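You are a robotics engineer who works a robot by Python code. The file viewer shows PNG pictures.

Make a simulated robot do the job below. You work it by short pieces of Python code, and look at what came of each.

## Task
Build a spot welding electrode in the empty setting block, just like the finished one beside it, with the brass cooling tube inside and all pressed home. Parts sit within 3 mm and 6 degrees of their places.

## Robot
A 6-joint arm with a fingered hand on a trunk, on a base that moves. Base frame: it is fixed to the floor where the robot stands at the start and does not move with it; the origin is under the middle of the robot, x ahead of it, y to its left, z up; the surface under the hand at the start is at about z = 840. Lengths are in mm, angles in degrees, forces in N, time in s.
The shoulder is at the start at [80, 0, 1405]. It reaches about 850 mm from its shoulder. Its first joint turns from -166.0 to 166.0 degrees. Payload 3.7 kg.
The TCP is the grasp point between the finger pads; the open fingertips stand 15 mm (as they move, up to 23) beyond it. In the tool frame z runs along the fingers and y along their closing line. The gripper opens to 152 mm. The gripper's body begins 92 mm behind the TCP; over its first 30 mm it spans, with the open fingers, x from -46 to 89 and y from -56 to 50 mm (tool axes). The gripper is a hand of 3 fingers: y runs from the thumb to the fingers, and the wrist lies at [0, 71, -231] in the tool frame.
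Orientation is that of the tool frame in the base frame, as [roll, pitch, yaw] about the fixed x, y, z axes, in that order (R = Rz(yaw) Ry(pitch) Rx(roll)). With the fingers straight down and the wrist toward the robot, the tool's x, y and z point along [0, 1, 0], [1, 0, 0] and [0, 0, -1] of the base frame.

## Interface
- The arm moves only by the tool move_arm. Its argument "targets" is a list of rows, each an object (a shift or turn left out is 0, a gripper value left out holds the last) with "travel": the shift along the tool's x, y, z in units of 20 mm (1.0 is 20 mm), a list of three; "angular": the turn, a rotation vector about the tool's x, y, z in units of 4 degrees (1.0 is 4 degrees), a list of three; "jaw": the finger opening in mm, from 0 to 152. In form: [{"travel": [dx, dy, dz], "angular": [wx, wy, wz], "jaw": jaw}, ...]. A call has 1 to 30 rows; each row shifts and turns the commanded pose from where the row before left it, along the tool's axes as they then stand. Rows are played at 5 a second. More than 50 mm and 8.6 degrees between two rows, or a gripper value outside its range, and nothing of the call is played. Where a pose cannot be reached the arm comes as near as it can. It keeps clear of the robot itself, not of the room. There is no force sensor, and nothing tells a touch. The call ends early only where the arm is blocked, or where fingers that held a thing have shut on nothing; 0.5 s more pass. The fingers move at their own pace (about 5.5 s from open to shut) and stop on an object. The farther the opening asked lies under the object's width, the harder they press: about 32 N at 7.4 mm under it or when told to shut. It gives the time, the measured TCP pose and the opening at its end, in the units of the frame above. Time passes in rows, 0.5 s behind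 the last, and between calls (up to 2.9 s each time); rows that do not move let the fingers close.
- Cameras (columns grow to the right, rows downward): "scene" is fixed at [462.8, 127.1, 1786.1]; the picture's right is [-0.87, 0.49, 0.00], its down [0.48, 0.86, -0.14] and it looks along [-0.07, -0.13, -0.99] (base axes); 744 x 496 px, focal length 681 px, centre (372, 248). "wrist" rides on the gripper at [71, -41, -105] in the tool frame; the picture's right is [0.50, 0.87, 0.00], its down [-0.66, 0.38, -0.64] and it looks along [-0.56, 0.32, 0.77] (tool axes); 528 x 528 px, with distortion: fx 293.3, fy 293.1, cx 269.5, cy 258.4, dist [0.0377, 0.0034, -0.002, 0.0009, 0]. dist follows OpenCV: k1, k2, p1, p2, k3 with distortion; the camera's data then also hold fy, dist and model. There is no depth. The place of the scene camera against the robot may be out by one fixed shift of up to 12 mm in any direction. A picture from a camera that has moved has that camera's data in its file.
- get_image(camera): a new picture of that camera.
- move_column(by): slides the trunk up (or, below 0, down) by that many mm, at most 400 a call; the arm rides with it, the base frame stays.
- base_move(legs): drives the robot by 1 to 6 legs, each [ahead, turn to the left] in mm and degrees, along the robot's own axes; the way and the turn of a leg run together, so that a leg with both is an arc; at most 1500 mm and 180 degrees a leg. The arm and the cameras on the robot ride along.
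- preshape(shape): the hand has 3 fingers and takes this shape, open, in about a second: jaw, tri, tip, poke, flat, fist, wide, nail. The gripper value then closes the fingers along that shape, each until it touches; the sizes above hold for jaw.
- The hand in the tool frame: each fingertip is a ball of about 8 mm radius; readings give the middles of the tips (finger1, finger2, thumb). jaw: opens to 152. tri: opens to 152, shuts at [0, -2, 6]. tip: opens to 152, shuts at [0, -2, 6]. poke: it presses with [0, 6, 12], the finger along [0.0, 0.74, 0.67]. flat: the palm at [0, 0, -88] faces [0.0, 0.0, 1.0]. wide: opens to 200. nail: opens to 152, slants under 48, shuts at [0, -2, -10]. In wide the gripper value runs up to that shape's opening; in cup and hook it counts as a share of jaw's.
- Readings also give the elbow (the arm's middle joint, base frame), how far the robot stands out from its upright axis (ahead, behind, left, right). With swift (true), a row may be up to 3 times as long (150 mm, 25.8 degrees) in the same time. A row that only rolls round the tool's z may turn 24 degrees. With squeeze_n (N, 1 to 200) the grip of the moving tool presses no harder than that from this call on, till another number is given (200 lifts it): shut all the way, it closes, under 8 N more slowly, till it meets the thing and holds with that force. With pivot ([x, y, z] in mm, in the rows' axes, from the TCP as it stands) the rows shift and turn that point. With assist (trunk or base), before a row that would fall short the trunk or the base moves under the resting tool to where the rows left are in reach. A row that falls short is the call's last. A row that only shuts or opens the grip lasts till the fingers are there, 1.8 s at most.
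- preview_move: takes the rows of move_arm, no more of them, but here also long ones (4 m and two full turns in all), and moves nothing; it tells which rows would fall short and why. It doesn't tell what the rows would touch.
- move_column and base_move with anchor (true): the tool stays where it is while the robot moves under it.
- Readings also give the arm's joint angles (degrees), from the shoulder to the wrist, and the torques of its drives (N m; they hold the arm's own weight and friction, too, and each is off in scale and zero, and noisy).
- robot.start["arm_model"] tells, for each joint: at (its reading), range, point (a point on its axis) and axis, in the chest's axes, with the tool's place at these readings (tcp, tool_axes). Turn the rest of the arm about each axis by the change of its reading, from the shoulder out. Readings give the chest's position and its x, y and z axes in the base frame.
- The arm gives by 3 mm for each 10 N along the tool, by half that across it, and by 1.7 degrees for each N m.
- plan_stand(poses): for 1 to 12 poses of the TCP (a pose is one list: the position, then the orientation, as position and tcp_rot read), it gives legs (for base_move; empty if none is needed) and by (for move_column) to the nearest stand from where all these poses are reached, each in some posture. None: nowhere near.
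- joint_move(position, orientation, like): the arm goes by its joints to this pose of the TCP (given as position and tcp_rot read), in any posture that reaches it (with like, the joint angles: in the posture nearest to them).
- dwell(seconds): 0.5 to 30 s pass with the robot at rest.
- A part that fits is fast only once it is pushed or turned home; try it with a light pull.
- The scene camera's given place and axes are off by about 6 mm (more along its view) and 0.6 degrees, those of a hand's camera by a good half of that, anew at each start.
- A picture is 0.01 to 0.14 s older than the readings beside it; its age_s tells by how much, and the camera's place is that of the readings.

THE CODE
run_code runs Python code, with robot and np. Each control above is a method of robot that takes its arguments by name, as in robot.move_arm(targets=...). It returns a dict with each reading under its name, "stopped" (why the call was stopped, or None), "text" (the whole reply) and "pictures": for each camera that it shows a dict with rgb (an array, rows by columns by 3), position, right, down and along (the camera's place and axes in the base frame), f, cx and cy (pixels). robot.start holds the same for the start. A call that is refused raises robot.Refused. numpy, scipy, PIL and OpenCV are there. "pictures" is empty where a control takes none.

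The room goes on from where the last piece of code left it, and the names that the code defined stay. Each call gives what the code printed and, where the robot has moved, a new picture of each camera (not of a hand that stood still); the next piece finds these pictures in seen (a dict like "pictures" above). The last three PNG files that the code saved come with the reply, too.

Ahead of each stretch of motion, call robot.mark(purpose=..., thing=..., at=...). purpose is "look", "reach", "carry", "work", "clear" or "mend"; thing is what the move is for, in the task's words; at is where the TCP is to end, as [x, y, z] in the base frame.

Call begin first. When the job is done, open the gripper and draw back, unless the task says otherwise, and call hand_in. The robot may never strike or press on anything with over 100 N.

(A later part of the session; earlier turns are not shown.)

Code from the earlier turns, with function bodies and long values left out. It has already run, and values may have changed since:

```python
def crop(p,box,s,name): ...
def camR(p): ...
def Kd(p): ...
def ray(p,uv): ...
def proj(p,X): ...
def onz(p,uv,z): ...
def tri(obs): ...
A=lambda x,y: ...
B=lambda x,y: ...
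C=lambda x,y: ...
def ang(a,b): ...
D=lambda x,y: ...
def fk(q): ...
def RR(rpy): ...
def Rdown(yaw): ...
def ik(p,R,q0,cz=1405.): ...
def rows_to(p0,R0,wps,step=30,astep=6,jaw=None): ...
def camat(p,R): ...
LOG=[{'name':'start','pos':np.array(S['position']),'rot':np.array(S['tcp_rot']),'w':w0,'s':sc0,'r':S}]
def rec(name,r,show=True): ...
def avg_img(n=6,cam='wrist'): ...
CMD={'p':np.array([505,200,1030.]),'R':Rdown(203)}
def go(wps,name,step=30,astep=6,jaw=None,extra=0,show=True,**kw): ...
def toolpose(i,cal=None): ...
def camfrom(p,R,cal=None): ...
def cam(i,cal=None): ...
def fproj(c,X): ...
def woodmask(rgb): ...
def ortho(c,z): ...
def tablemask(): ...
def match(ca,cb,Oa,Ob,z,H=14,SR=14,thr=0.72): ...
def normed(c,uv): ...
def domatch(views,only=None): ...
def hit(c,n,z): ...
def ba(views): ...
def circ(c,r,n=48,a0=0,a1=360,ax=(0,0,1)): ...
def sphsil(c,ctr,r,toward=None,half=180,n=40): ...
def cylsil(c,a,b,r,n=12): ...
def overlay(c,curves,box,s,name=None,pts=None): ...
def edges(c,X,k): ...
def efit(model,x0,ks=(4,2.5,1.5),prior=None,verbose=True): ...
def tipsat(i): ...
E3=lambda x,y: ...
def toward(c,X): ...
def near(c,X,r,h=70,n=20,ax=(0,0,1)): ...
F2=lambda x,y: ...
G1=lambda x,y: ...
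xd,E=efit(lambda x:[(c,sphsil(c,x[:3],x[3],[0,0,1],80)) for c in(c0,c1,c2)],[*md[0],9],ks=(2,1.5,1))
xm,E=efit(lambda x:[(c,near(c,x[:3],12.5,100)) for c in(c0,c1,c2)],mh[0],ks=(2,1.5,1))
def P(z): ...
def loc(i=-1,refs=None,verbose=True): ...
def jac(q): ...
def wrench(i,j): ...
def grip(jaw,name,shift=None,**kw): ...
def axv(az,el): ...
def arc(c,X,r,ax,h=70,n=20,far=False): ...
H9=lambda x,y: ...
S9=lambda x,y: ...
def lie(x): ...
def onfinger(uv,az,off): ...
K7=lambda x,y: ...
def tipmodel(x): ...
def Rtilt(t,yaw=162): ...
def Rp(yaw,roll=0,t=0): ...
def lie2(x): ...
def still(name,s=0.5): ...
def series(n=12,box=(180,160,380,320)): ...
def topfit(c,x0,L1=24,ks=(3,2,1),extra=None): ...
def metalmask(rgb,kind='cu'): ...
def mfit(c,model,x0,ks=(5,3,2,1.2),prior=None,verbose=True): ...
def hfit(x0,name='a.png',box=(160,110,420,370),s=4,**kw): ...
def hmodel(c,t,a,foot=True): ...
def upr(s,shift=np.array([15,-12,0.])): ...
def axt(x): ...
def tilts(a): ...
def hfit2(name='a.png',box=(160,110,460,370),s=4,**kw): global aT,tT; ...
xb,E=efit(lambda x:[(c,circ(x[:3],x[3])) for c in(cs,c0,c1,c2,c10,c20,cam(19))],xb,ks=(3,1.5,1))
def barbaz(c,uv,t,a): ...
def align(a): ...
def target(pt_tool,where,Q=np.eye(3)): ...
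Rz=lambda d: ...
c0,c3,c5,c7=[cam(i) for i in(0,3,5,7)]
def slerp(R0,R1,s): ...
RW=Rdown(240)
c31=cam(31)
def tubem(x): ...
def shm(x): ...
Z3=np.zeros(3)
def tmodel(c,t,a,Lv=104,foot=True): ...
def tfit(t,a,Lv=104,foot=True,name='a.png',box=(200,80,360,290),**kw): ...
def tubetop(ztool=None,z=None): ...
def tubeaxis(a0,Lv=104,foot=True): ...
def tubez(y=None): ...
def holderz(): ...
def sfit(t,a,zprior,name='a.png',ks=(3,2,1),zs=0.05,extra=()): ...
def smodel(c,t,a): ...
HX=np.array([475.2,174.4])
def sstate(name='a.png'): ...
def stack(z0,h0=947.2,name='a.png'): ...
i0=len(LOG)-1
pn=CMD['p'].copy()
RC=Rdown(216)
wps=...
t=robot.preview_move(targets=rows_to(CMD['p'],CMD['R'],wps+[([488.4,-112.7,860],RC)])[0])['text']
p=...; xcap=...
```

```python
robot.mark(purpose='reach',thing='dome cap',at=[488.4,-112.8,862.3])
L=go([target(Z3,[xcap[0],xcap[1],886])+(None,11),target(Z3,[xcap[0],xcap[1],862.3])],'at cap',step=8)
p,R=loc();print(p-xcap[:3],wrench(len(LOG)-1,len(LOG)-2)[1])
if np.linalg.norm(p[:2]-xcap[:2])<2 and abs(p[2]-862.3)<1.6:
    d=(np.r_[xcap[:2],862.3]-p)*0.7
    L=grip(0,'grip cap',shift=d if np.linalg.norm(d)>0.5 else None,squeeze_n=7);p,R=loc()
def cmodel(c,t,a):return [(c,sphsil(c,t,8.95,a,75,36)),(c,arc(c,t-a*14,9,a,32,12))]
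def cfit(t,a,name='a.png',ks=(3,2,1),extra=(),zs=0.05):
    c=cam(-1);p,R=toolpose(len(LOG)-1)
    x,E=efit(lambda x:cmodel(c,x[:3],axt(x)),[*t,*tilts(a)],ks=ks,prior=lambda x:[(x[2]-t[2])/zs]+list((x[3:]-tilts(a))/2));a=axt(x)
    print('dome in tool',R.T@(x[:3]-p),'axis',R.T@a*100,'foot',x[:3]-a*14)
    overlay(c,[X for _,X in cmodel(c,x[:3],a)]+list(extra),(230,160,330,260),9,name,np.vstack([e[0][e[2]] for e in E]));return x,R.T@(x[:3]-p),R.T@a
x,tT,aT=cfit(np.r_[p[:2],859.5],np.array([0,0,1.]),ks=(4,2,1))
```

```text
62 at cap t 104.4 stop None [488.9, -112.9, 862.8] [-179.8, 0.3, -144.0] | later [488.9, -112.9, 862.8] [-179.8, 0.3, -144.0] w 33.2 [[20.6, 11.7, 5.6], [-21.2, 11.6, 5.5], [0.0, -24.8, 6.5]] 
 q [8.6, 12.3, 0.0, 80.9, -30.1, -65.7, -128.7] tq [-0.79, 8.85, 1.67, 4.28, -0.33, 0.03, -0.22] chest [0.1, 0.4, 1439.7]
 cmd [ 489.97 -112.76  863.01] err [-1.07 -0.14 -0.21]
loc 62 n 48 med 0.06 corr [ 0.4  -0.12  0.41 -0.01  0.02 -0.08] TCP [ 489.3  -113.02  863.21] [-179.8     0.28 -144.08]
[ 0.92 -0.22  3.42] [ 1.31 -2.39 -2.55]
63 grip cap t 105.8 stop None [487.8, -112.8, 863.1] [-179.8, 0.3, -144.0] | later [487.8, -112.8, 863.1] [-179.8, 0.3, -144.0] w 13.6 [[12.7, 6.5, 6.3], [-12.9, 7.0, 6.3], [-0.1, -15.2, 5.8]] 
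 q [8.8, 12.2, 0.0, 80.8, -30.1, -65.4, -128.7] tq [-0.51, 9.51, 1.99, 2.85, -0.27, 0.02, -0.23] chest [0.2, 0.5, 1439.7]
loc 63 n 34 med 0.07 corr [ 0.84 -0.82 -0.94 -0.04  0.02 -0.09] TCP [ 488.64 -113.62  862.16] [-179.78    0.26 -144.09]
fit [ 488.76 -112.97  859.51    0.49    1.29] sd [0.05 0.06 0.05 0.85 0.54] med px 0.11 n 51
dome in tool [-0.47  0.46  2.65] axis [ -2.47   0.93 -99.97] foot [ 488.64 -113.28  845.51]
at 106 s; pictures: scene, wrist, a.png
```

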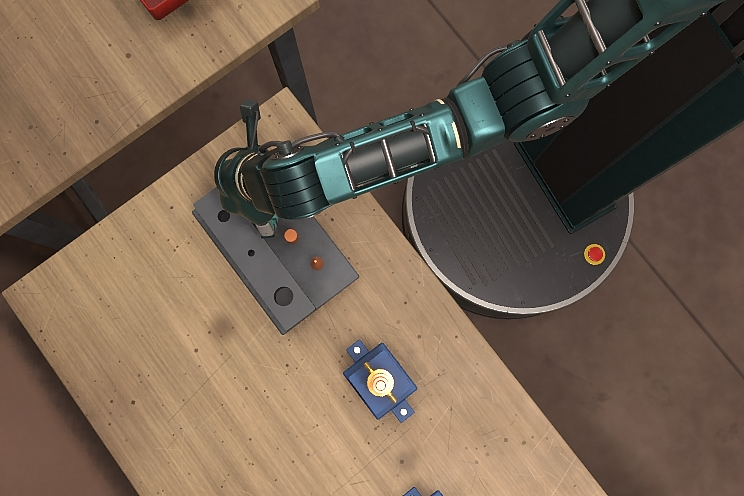

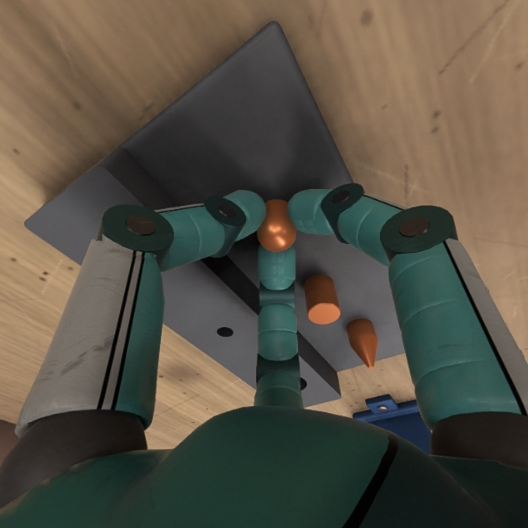

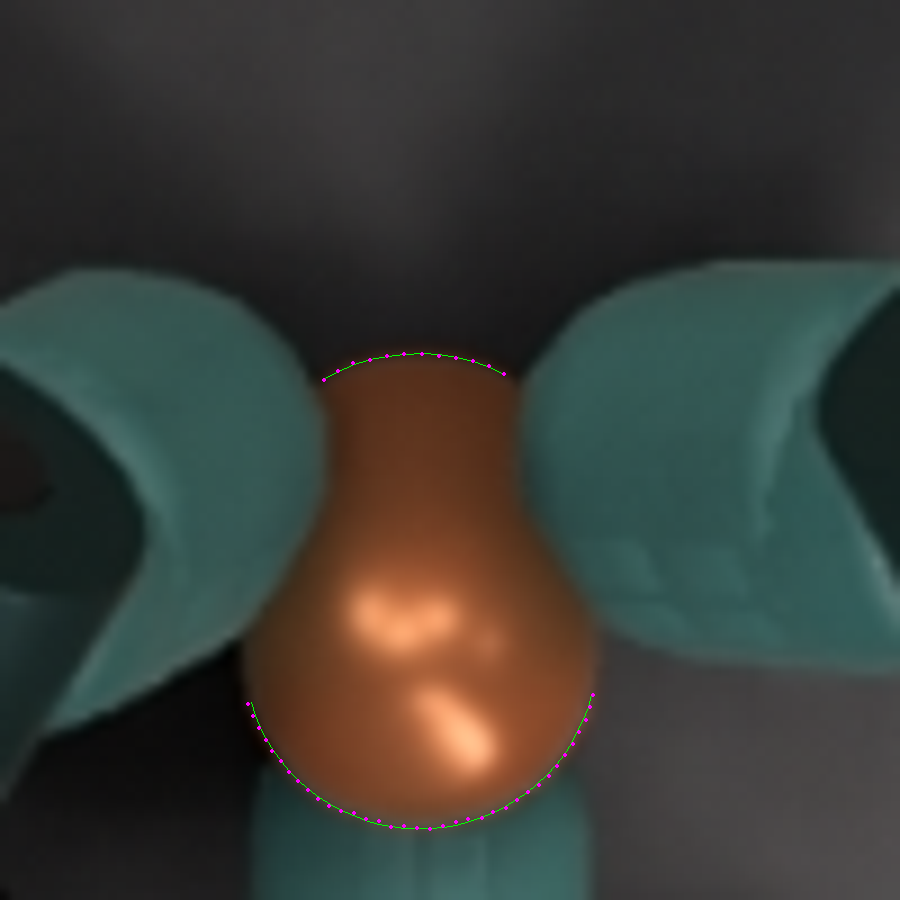

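```python
fT=tT-aT*14;aT0=R.T@[0,0,1.]
robot.mark(purpose='carry',thing='dome cap',at=[475.3,174.2,992])
L=go([(CMD['p']+[0,0,12],CMD['R'])],'cap up',step=6)
p,R=loc();x,t2,a2=cfit(p+R@tT,R@aT)
if np.linalg.norm(t2-tT)<0.4:
    Q=Rz(24)@align(R@aT0)
    wps=[target(fT,[488,-108,895])+(None,14),target(fT,[479,120,996],Q),target(fT,[475.8,170,998],Q),target(fT,[475.3,174.3,990],Q)+(None,4)]
    t=robot.preview_move(targets=rows_to(CMD['p'],CMD['R'],wps,step=27)[0])['text'];print(t)
    if t.startswith('every'):
        L=go(wps,'cap over shank',step=27);p,R=loc();c=cam(-1)
        def spig(c):
            m=lambda x:[(c,near(c,np.r_[x,975.1],9.04,60,24)),(c,near(c,np.r_[x,947.2],12.5,90,30))]
            x,E=efit(m,HX,ks=(2,1.5,1));return x,[X for _,X in m(x)]
        sx,cur=spig(c)
        x,t2,a2=cfit(p+R@tT,R@aT,extra=cur);print('foot-spigot',p+R@fT-np.r_[sx,985],'tilt',tilts(R@aT0))
```

```text
64 cap up t 106.6 stop None [488.3, -112.1, 875.1] [-179.8, 0.3, -144.0] | later [488.3, -112.1, 875.1] [-179.8, 0.3, -144.0] w 13.6 [[12.7, 6.5, 6.3], [-12.9, 7.0, 6.3], [-0.1, -15.2, 5.8]] 
 q [8.6, 12.1, 0.0, 83.6, -29.6, -67.8, -130.0] tq [-0.22, 8.72, 1.87, 4.12, -0.25, -0.07, -0.38] chest [-0.3, 0.6, 1439.7]
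 cmd [ 489.33 -112.6   874.37] err [-1.03  0.5   0.73]
loc 64 n 42 med 0.06 corr [ 0.57 -0.56 -0.52 -0.06 -0.05 -0.05] TCP [ 488.87 -112.66  874.58] [-179.72    0.31 -144.05]
fit [ 489.   -111.97  871.93    0.15    1.46] sd [0.05 0.06 0.05 0.89 0.54] med px 0.1 n 51
dome in tool [-0.49  0.49  2.65] axis [ -2.24   1.42 -99.96] foot [ 488.96 -112.33  857.94]
every row is in reach
fingertips at the last pose, as now bent (base frame): [[462.0, 166.0, 1000.0], [475.0, 189.0, 1000.0], [488.0, 166.0, 1000.0]]
65 cap over shank t 110.6 stop None [475.0, 173.0, 1005.8] [180.0, -0.1, -120.3] | later [475.0, 173.0, 1005.8] [180.0, -0.1, -120.3] w 13.7 [[12.7, 6.5, 6.3], [-12.9, 7.0, 6.3], [-0.1, -15.2, 5.8]] 
 q [-32.1, 20.3, 0.0, 100.4, -35.1, -97.9, -129.9] tq [-0.17, 10.56, 2.0, 3.1, -0.38, 0.03, -0.3] chest [0.0, 1.1, 1439.7]
 cmd [ 475.89  174.05 1006.44] err [-0.89 -1.05 -0.64]
loc 65 n 185 med 0.04 corr [ 0.17  1.05 -1.1  -0.08  0.06  0.08] TCP [ 475.17  174.05 1004.7 ] [ 179.99   -0.2  -120.22]
fit [475.28 174.11] sd [0.04 0.03] med px 0.1 n 52
fit [ 475.    174.68 1002.04    0.32    1.55] sd [0.04 0.06 0.05 1.79 0.83] med px 0.09 n 43
dome in tool [-0.47  0.47  2.65] axis [ -2.27   0.89 -99.97] foot [474.92 174.31 988.05]
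foot-spigot [-0.36  0.17  3.05] tilt [np.float64(0.4350900626833311), np.float64(0.2831264037775984)]
at 111 s; pictures: scene, wrist, a.png
```

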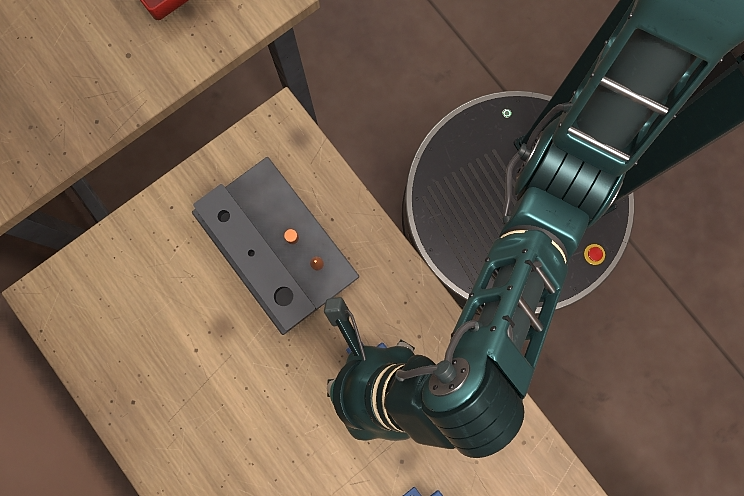

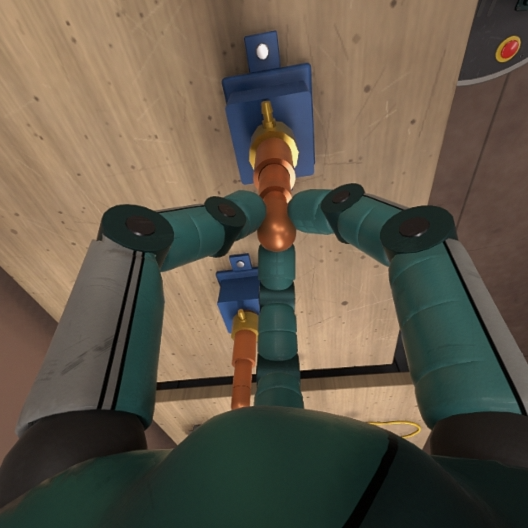

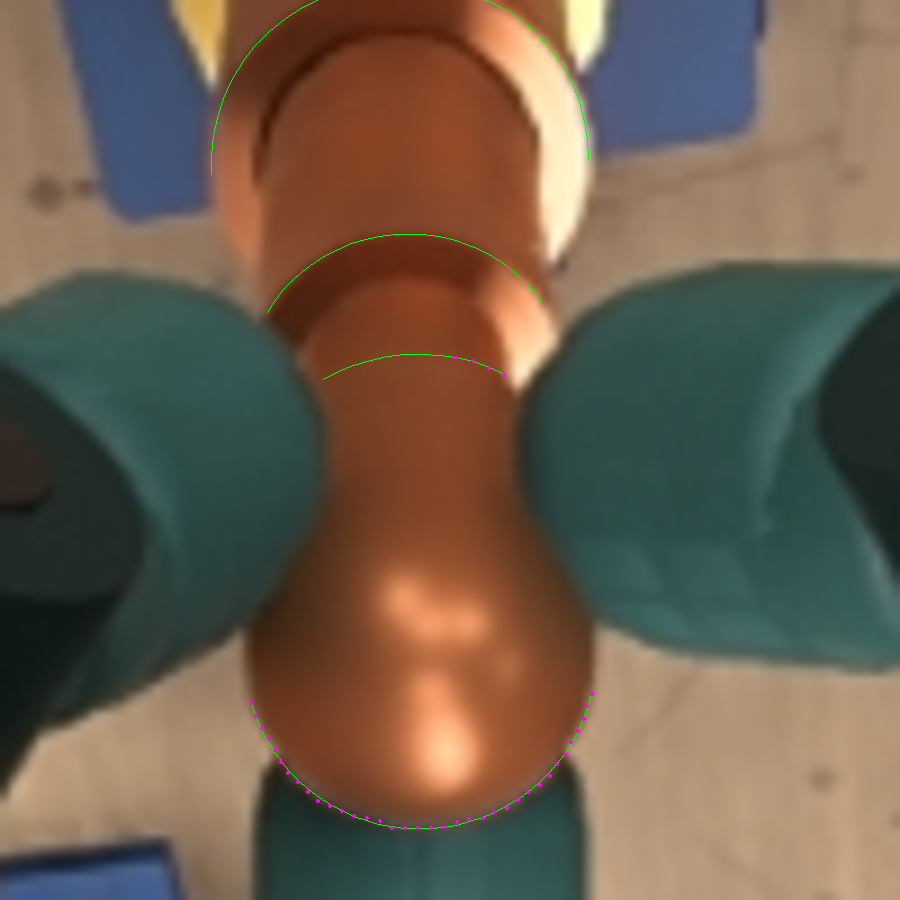

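```python
i0=len(LOG)-1
def cstate(name='a.png'):
    p,R=loc(verbose=False);x,t2,a2=cfit(p+R@tT,R@aT,name);print('  TCP',p,'rigid foot',p+R@fT,'slip',t2-tT,'F',wrench(len(LOG)-1,i0)[1]);return p+R@fT,t2
robot.mark(purpose='work',thing='dome cap',at=[475.5,174,991.7])
L=go([(CMD['p']+[0.2,-0.15,-2],CMD['R']),(CMD['p']+[0.2,-0.15,-7.5],CMD['R'])],'cap on 4',step=2.8);f,t2=cstate()
if f[2]<981.8 and np.linalg.norm(t2-tT)<0.6:
    L=go([target(fT,[*(f[:2]+0.5*(sx-f[:2])),975])],'cap on 10',step=3.3);f,t2=cstate()
```

```text
66 cap on 4 t 111.5 stop None [475.2, 175.3, 998.2] [180.0, -0.1, -120.3] | later [475.2, 175.3, 998.2] [180.0, -0.1, -120.3] w 13.7 [[12.7, 6.5, 6.3], [-12.9, 7.0, 6.3], [-0.1, -15.2, 5.8]] 
 q [-32.1, 20.0, 0.0, 99.2, -35.0, -96.6, -129.1] tq [-0.85, 10.32, 2.13, 3.11, -0.39, -0.01, -0.27] chest [-0.2, 0.6, 1439.7]
 cmd [476.09 173.9  998.94] err [-0.89  1.4  -0.74]
fit [475.89 174.69 995.2    0.96   1.76] sd [0.04 0.06 0.05 1.05 0.49] med px 0.1 n 50
dome in tool [-0.46  0.47  2.65] axis [ -3.23   0.12 -99.95] foot [475.66 174.26 981.21]
  TCP [476.08 174.06 997.85] rigid foot [475.83 174.3  981.21] slip [0.01 0.01 0.  ] F [ 1.07 -0.86 -0.08]
67 cap on 10 t 112.2 stop None [475.4, 173.7, 993.7] [180.0, 0.0, -120.3] | later [475.4, 173.7, 993.7] [180.0, 0.0, -120.3] w 14.1 [[12.7, 6.5, 6.3], [-12.9, 7.0, 6.3], [-0.1, -15.2, 5.8]] 
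 q [-32.1, 19.6, 0.0, 98.6, -34.9, -95.7, -128.5] tq [-0.01, 9.3, 2.02, 2.86, -0.32, -0.09, -0.38] chest [-0.3, 0.6, 1439.7]
 cmd [475.82 173.8  992.74] err [-0.42 -0.1   0.96]
fit [475.69 174.81 989.58  -1.42   3.12] sd [0.04 0.07 0.05 1.62 0.77] med px 0.18 n 47
dome in tool [-0.91  0.75  2.65] axis [ -3.24   4.86 -99.83] foot [476.04 174.05 975.6 ]
  TCP [475.89 173.64 992.23] rigid foot [475.65 173.89 975.58] slip [-0.44  0.29 -0.  ] F [0.96 0.79 1.21]
at 112 s; pictures: scene, wrist, a.png
```

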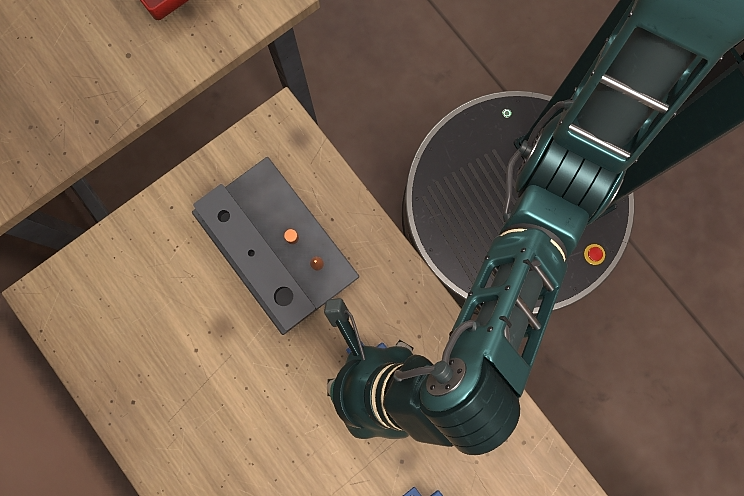

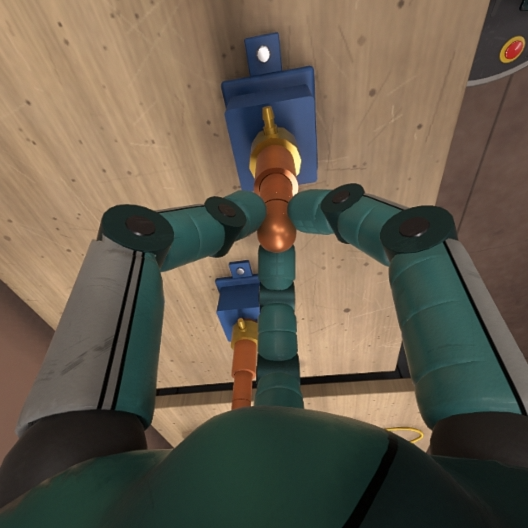

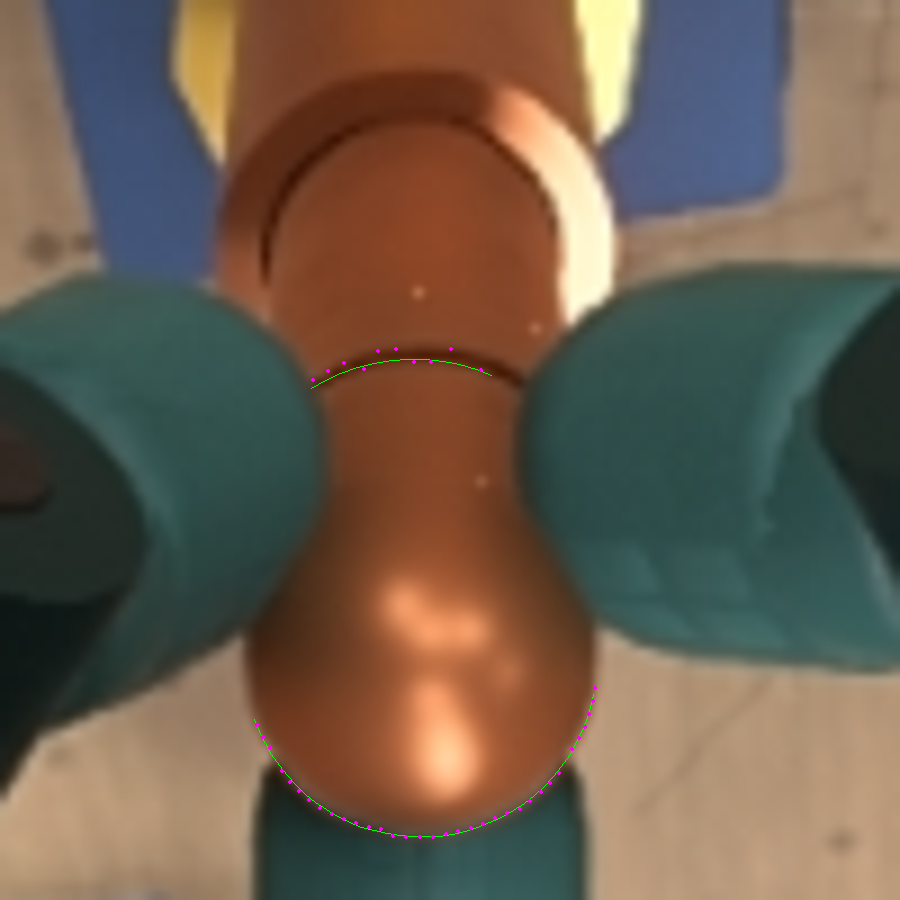

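```python
def stack2(z0,h0=947.2,name='a.png',y=174.3):
    c=cam(-1)
    def m(x):
        P=lambda z:np.array([x[0],y,z]);Q_=lambda z:np.array([x[3],y,z])
        return [(c,sphsil(c,P(x[1]),8.95,[0,0,1],75,36)),(c,near(c,Q_(x[2]),12.5,70,20)),(c,near(c,Q_(x[2]-34),12.5,70))]
    x,E=efit(m,[475.6,z0,h0,475.4],ks=(3,1.5,1),verbose=False);print('  dome centre',x[1].round(2),'x',x[0].round(2),'holder top',x[2].round(2),'diff',(x[1]-x[2]).round(2),'F',wrench(len(LOG)-1,i0)[1])
    overlay(c,[X for _,X in m(x)],(225,135,330,275),7,name,np.vstack([e[0][e[2]] for e in E]));return x
stack2(990);pn=CMD['p'].copy()
robot.mark(purpose='work',thing='dome cap',at=[475.5,174,988])
L=go([(pn+[0,0.2,-1],CMD['R']),(pn+[0,0.2,-15],CMD['R'])],'press cap',step=2.8,jaw=0,squeeze_n=20)
p,R=loc();x=stack2(989.3)
```

```text
dome centre 990.19 x 475.71 holder top 946.87 diff 43.32 F [0.96 0.79 1.21]
68 press cap t 113.6 stop None [475.1, 174.7, 986.9] [-179.6, 0.4, -120.3] | later [475.1, 174.7, 986.9] [-179.6, 0.4, -120.3] w 16.1 [[11.8, 7.4, 5.3], [-12.0, 7.4, 4.3], [-0.3, -13.4, 5.6]] 
 q [-32.2, 19.2, 0.0, 97.6, -35.0, -94.3, -127.3] tq [-1.03, 2.38, 2.23, -1.63, 0.91, -0.76, -0.21] chest [-4.2, -1.6, 1441.1]
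 cmd [475.82 174.   977.74] err [-0.72  0.7   9.16]
loc 68 n 182 med 0.04 corr [ 0.25 -0.82  0.26 -0.03 -0.04 -0.04] TCP [475.35 173.88 987.16] [-179.55    0.4  -120.34]
  dome centre 989.63 x 475.3 holder top 947.24 diff 42.39 F [ 1.92 -1.14 17.38]
at 114 s; pictures: scene, wrist, a.png
```

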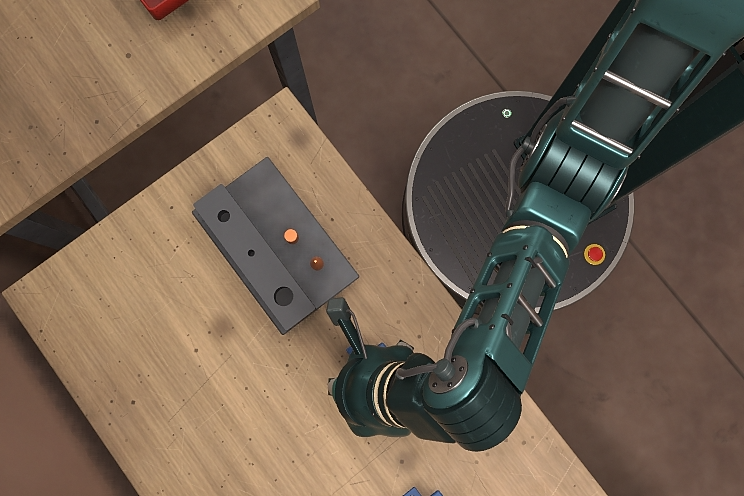

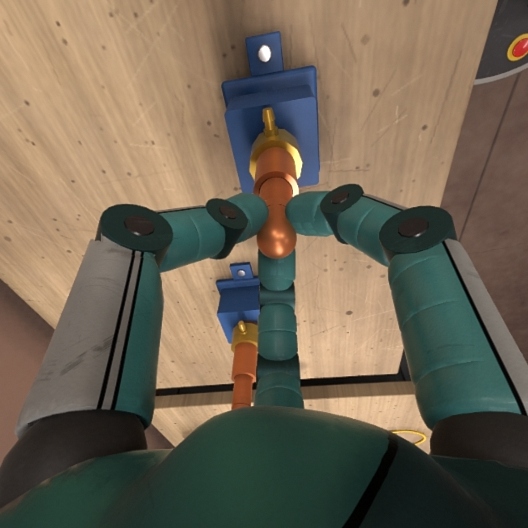

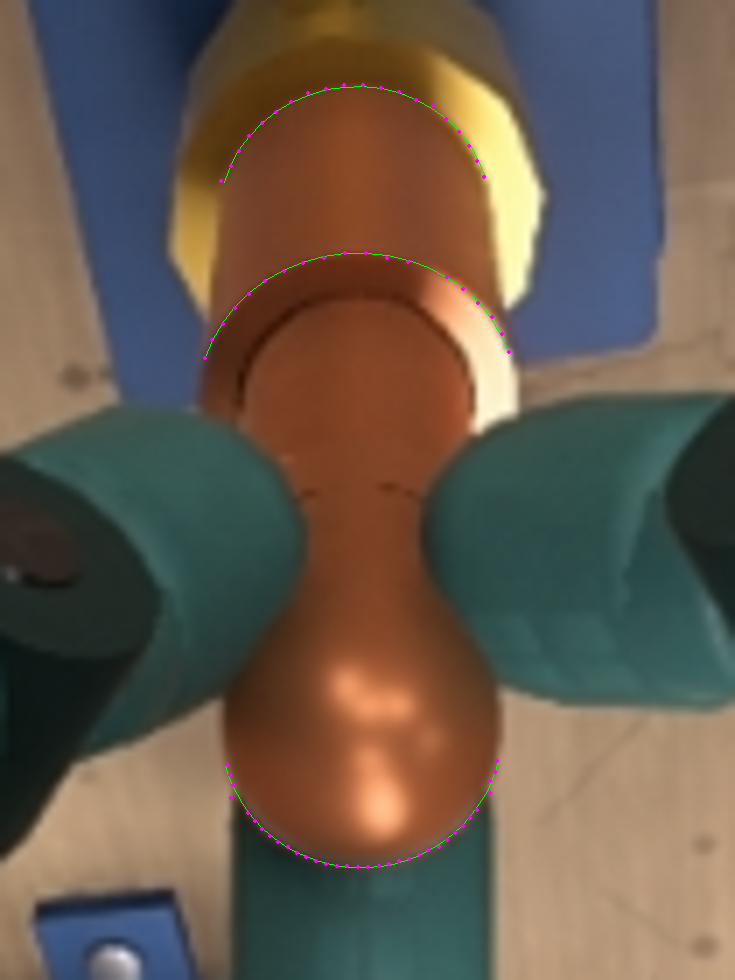

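```python
robot.mark(purpose='work',thing='dome cap',at=[475.5,174,992.5])
L=go([(pn+[0,0.2,3.5],CMD['R'])],'pull cap',step=4.7)
p,R=loc();up=max(0,p[2]-990.8);x=stack2(989.5+up,947.2+up)
```

```text
69 pull cap t 114.9 stop None [474.3, 173.5, 992.3] [179.8, -0.3, -120.2] | later [474.3, 173.5, 992.3] [179.8, -0.3, -120.2] w 15.7 [[11.8, 7.4, 5.3], [-12.0, 7.4, 4.3], [-0.3, -13.4, 5.6]] 
 q [-32.2, 19.6, 0.0, 98.7, -34.9, -96.0, -128.5] tq [0.26, 13.32, 2.07, 4.75, -0.63, 0.22, -0.33] chest [1.2, 0.0, 1440.8]
 cmd [475.82 174.   996.24] err [-1.52 -0.5  -3.94]
loc 69 n 189 med 0.04 corr [ 1.01  1.26 -0.19  0.01 -0.11 -0.01] TCP [475.31 174.76 992.11] [ 179.89   -0.24 -120.21]
  dome centre 993.36 x 475.28 holder top 951.45 diff 41.91 F [-0.48  0.54 -6.13]
at 115 s; pictures: scene, wrist, a.png
```

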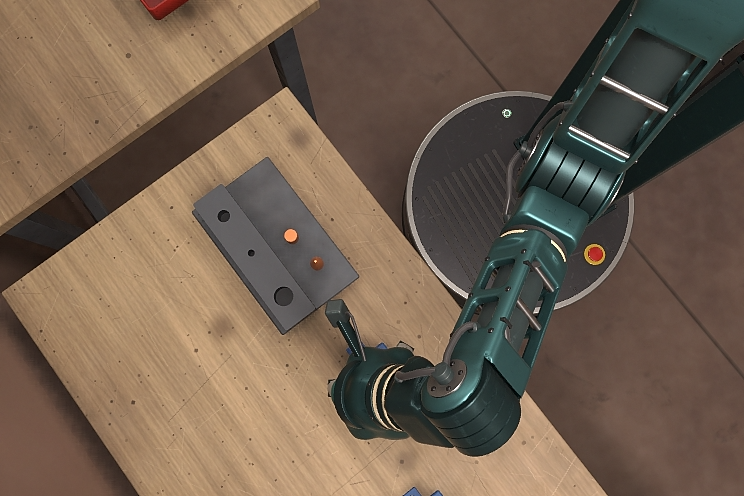

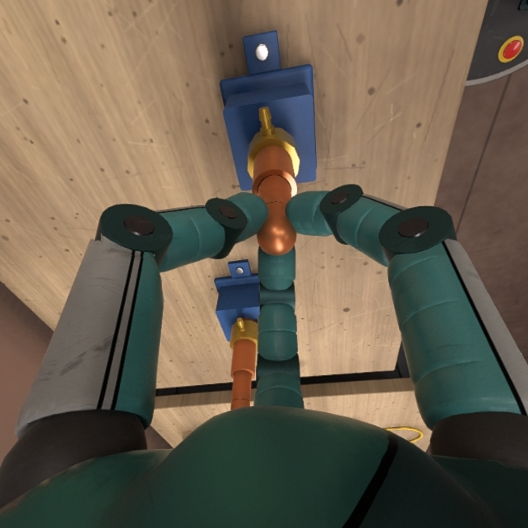

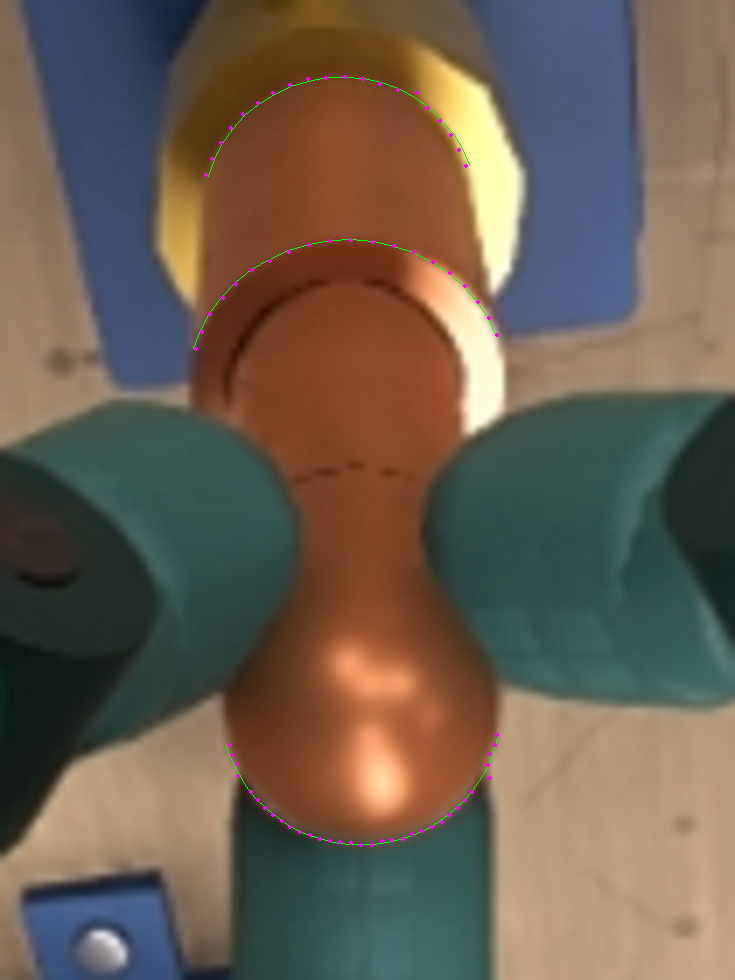

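```python
robot.mark(purpose='work',thing='dome cap',at=[475.4,174.3,987.5])
L=go([(pn+[0,0.2,-9],CMD['R'])],'seat all',step=3.2)
p,R=loc();x=stack2(989.4,947.2,'c.png')
robot.mark(purpose='clear',thing='spot welding electrode',at=[478,95,1050])
L=grip(60,'release',shift=[0,0,5])
p,R=loc();x=stack2(989.4,947.2,'b.png')
wps=[(CMD['p']+[0,0,40],CMD['R'],None,14),([478,95,1050],RW,100)]
t=robot.preview_move(targets=rows_to(CMD['p'],CMD['R'],wps,step=20)[0])['text'];print(t)
if t.startswith('every'):
    L=go(wps,'clear',step=20);p,R=loc()
    ims2,_=avg_img(4,'scene');crop(cam(-1),(200,90,360,410),4,'a.png')
```

```text
70 seat all t 116.0 stop None [474.8, 174.2, 988.2] [-179.8, 0.2, -120.3] | later [474.8, 174.2, 988.2] [-179.8, 0.2, -120.3] w 15.8 [[11.8, 7.4, 5.3], [-12.0, 7.4, 4.3], [-0.3, -13.4, 5.6]] 
 q [-32.2, 19.4, 0.0, 97.6, -35.0, -94.6, -127.5] tq [-0.31, 6.88, 2.24, 0.75, 0.34, -0.18, -0.11] chest [-2.1, -0.8, 1440.8]
 cmd [475.82 174.   983.74] err [-1.02  0.2   4.46]
loc 70 n 186 med 0.04 corr [ 1.43  0.49 -0.29 -0.07 -0.03  0.02] TCP [476.23 174.69 987.91] [-179.74    0.16 -120.28]
  dome centre 990.47 x 476.11 holder top 948.34 diff 42.13 F [-0.45 -0.71  9.2 ]
71 release t 117.6 stop None [475.4, 174.1, 987.4] [-180.0, -0.2, -120.2] | later [475.4, 174.1, 987.4] [-180.0, -0.2, -120.2] w 59.7 [[32.9, 18.4, 6.8], [-32.9, 20.1, 5.4], [0.2, -37.9, 6.1]] 
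 q [-32.2, 19.3, 0.0, 97.9, -34.9, -95.1, -127.9] tq [-0.18, 10.51, 1.98, 3.4, -0.43, 0.0, -0.27] chest [1.1, 1.1, 1440.5]
loc 71 n 159 med 0.05 corr [ 0.    0.38  0.09  0.05  0.01 -0.01] TCP [475.4  174.48 987.49] [ 179.97   -0.16 -120.21]
  dome centre 989.15 x 476.17 holder top 946.9 diff 42.24 F [ 0.66  0.28 -0.89]
every row is in reach
fingertips at the last pose, as now bent (base frame): [[444.0, 76.0, 1043.0], [477.0, 133.0, 1043.0], [510.0, 76.0, 1044.0]]
72 clear t 119.8 stop None [477.1, 94.3, 1049.1] [179.9, -0.1, -120.2] | later [477.1, 94.3, 1049.1] [179.9, -0.1, -120.2] w 99.0 [[50.6, 29.0, 6.5], [-50.0, 29.0, 5.9], [0.2, -58.0, 6.2]] 
 q [-21.2, 19.0, 0.0, 113.6, -31.0, -103.0, -143.9] tq [-0.34, 10.52, 1.91, 2.35, -0.26, 0.02, -0.27] chest [1.1, 1.1, 1440.5]
 cmd [ 478.   95. 1050.] err [-0.9 -0.7 -0.9]
loc 72 n 269 med 0.05 corr [ 0.22  0.04 -0.19 -0.02 -0.01 -0.02] TCP [ 477.32   94.34 1048.91] [ 179.92   -0.12 -120.22]
at 120 s; pictures: scene, wrist, c.png, b.png, a.png
```

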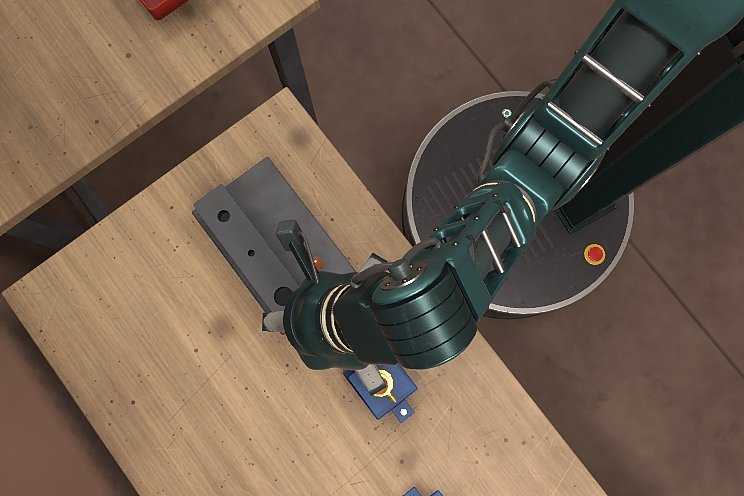

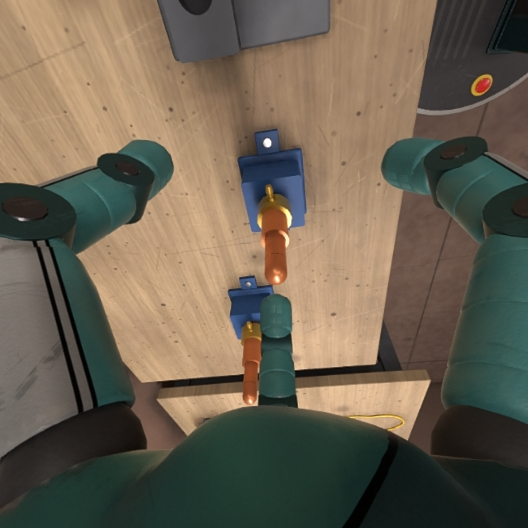

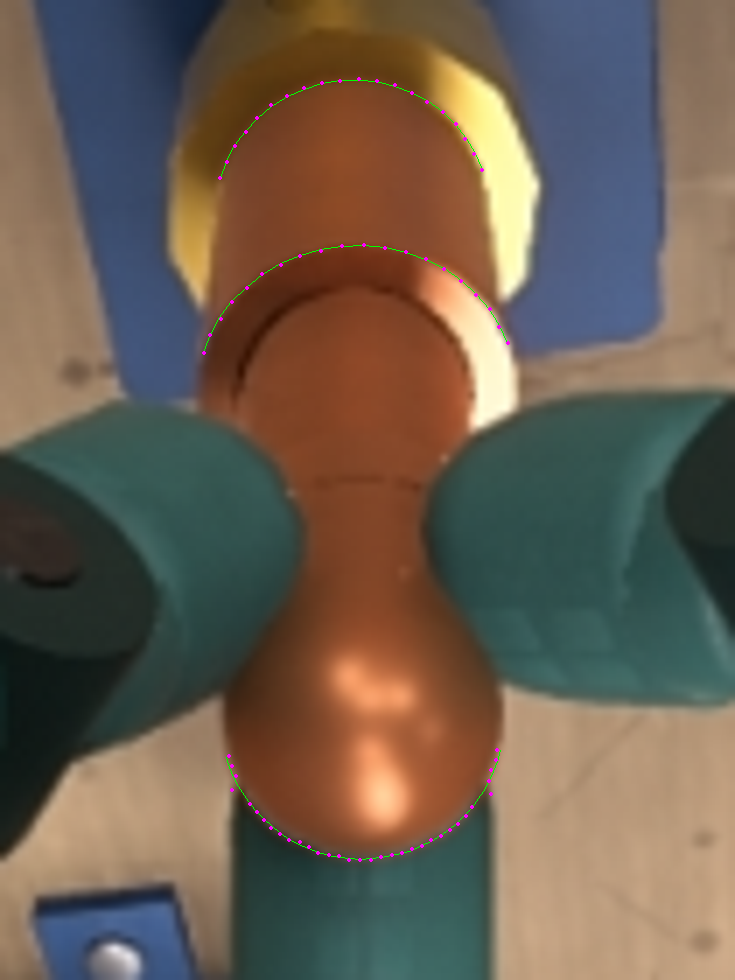

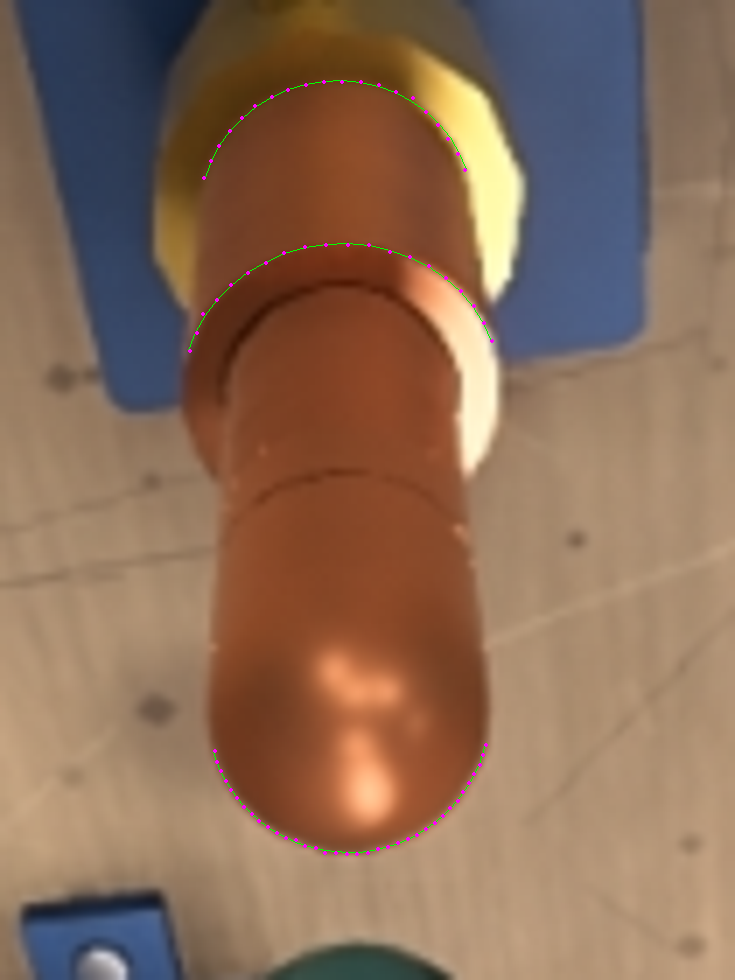

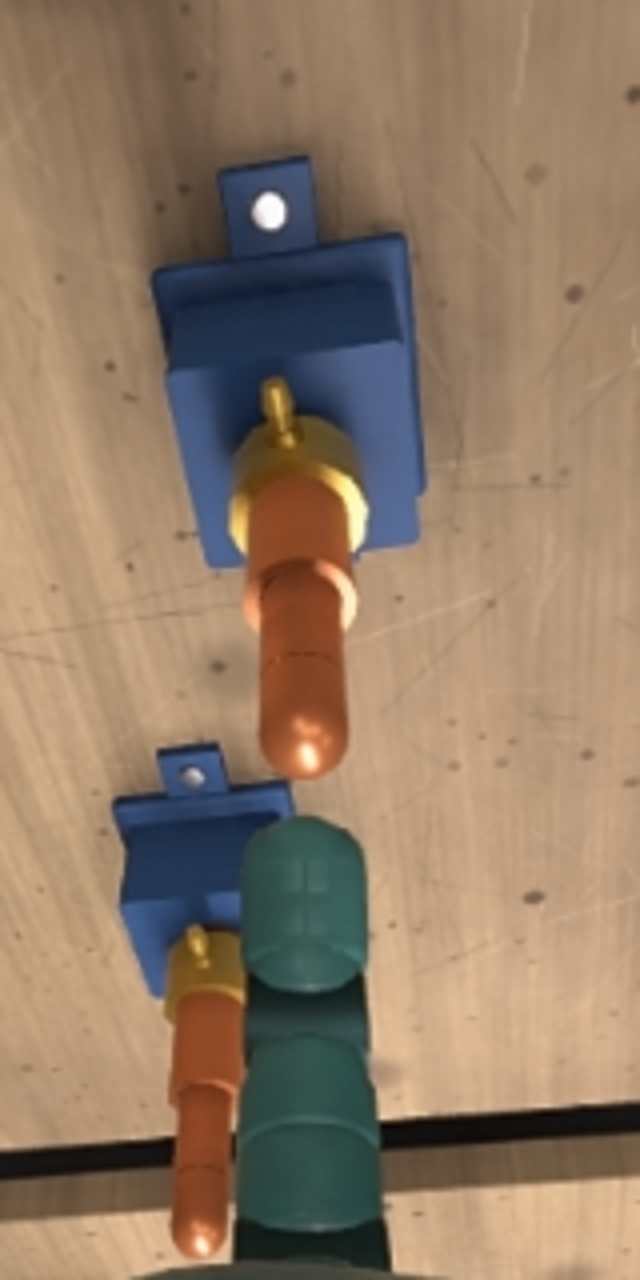

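```python
c71,c72=cam(71),cam(72);c0,c1,c2=[cam(i) for i in(0,1,2)]
print('new dome');xn,E=efit(lambda x:[(c,sphsil(c,x[:3],8.95,[0,0,1],80)) for c in(c71,c72)],[476,174.3,989.2],ks=(2,1.5,1))
print('new holder');xnh,E=efit(lambda x:[(c,near(c,x[:3],12.5,85,30)) for c in(c71,c72)],[475.8,174.3,947],ks=(2,1.5,1))
print('model dome');xd,E=efit(lambda x:[(c,sphsil(c,x[:3],8.95,[0,0,1],80)) for c in(c0,c1,c2,c72)],xd[:3],ks=(2,1.5,1))
print('model holder');xm,E=efit(lambda x:[(c,near(c,x[:3],12.5,100)) for c in(c0,c1,c2)],xm,ks=(2,1.5,1))
print('barbs new/model',barbaz(c72,(200+275/4,90+383/4),xnh,np.array([0,0,1.])),barbaz(c72,(200+196/4,90+934/4),xm,np.array([0,0,1.])),'bore',xb)
robot.mark(purpose='clear',thing='spot welding electrode',at=[470,15,1070])
L=go([([470,15,1070],RW)],'clear',step=22)
ims2,_=avg_img(4,'scene');crop(ims2,(330,330,430,435),8,'a.png')
```

```text
new dome
fit [476.16 174.52 988.91] sd [0.03 0.41 0.45] med px 0.09 n 74
new holder
fit [476.12 174.16 947.28] sd [0.04 0.17 0.35] med px 0.1 n 59
model dome
fit [507.64 380.83 989.49] sd [0.04 0.03 0.05] med px 0.09 n 149
model holder
fit [507.73 380.8  947.43] sd [0.07 0.06 0.15] med px 0.14 n 53
barbs new/model (np.float64(-80.22904808132341), np.float64(31.362855381694562)) (np.float64(-82.54601364767788), np.float64(30.108738182107853)) bore [475.68 174.4  885.54  12.73]
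73 clear t 121.1 stop None [468.7, 16.1, 1070.0] [179.9, -0.1, -120.2] | later [468.7, 16.1, 1070.0] [179.9, -0.1, -120.2] w 99.0 [[50.6, 29.0, 6.5], [-50.0, 29.0, 5.9], [0.2, -58.0, 6.2]] 
 q [-8.8, 17.4, 0.0, 122.1, -24.8, -105.0, -155.1] tq [-0.55, 9.67, 2.22, 2.5, -0.23, 0.08, -0.29] chest [1.1, 0.8, 1440.5]
 cmd [ 470.   15. 1070.] err [-1.3  1.1  0. ]
at 121 s; pictures: scene, wrist, a.png
```

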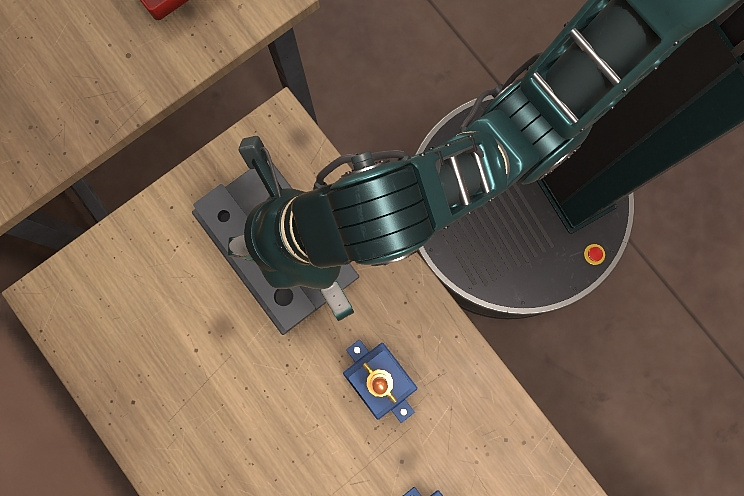

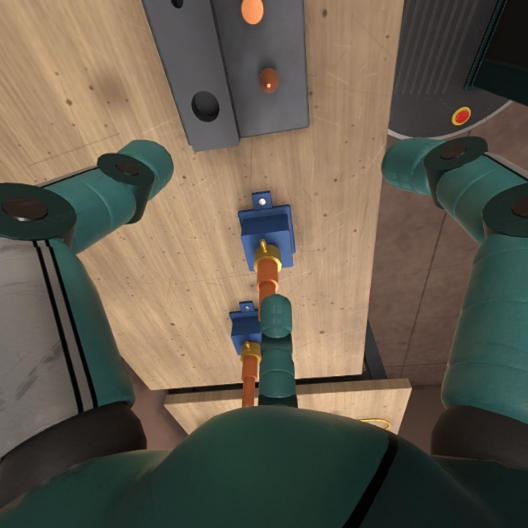

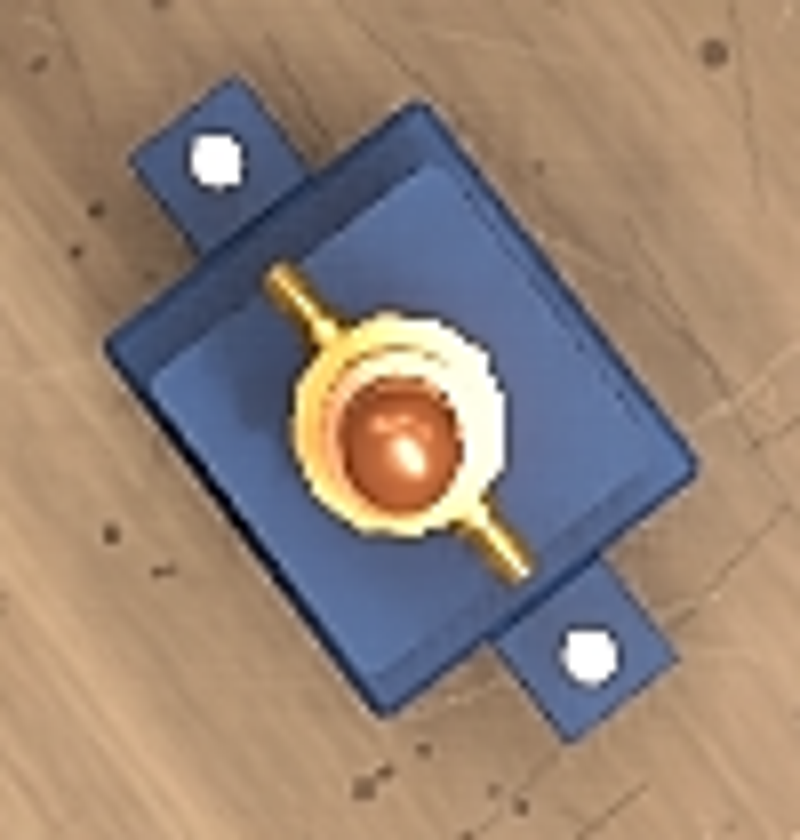

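Request:
hand_in()

```text
Handed in.
```

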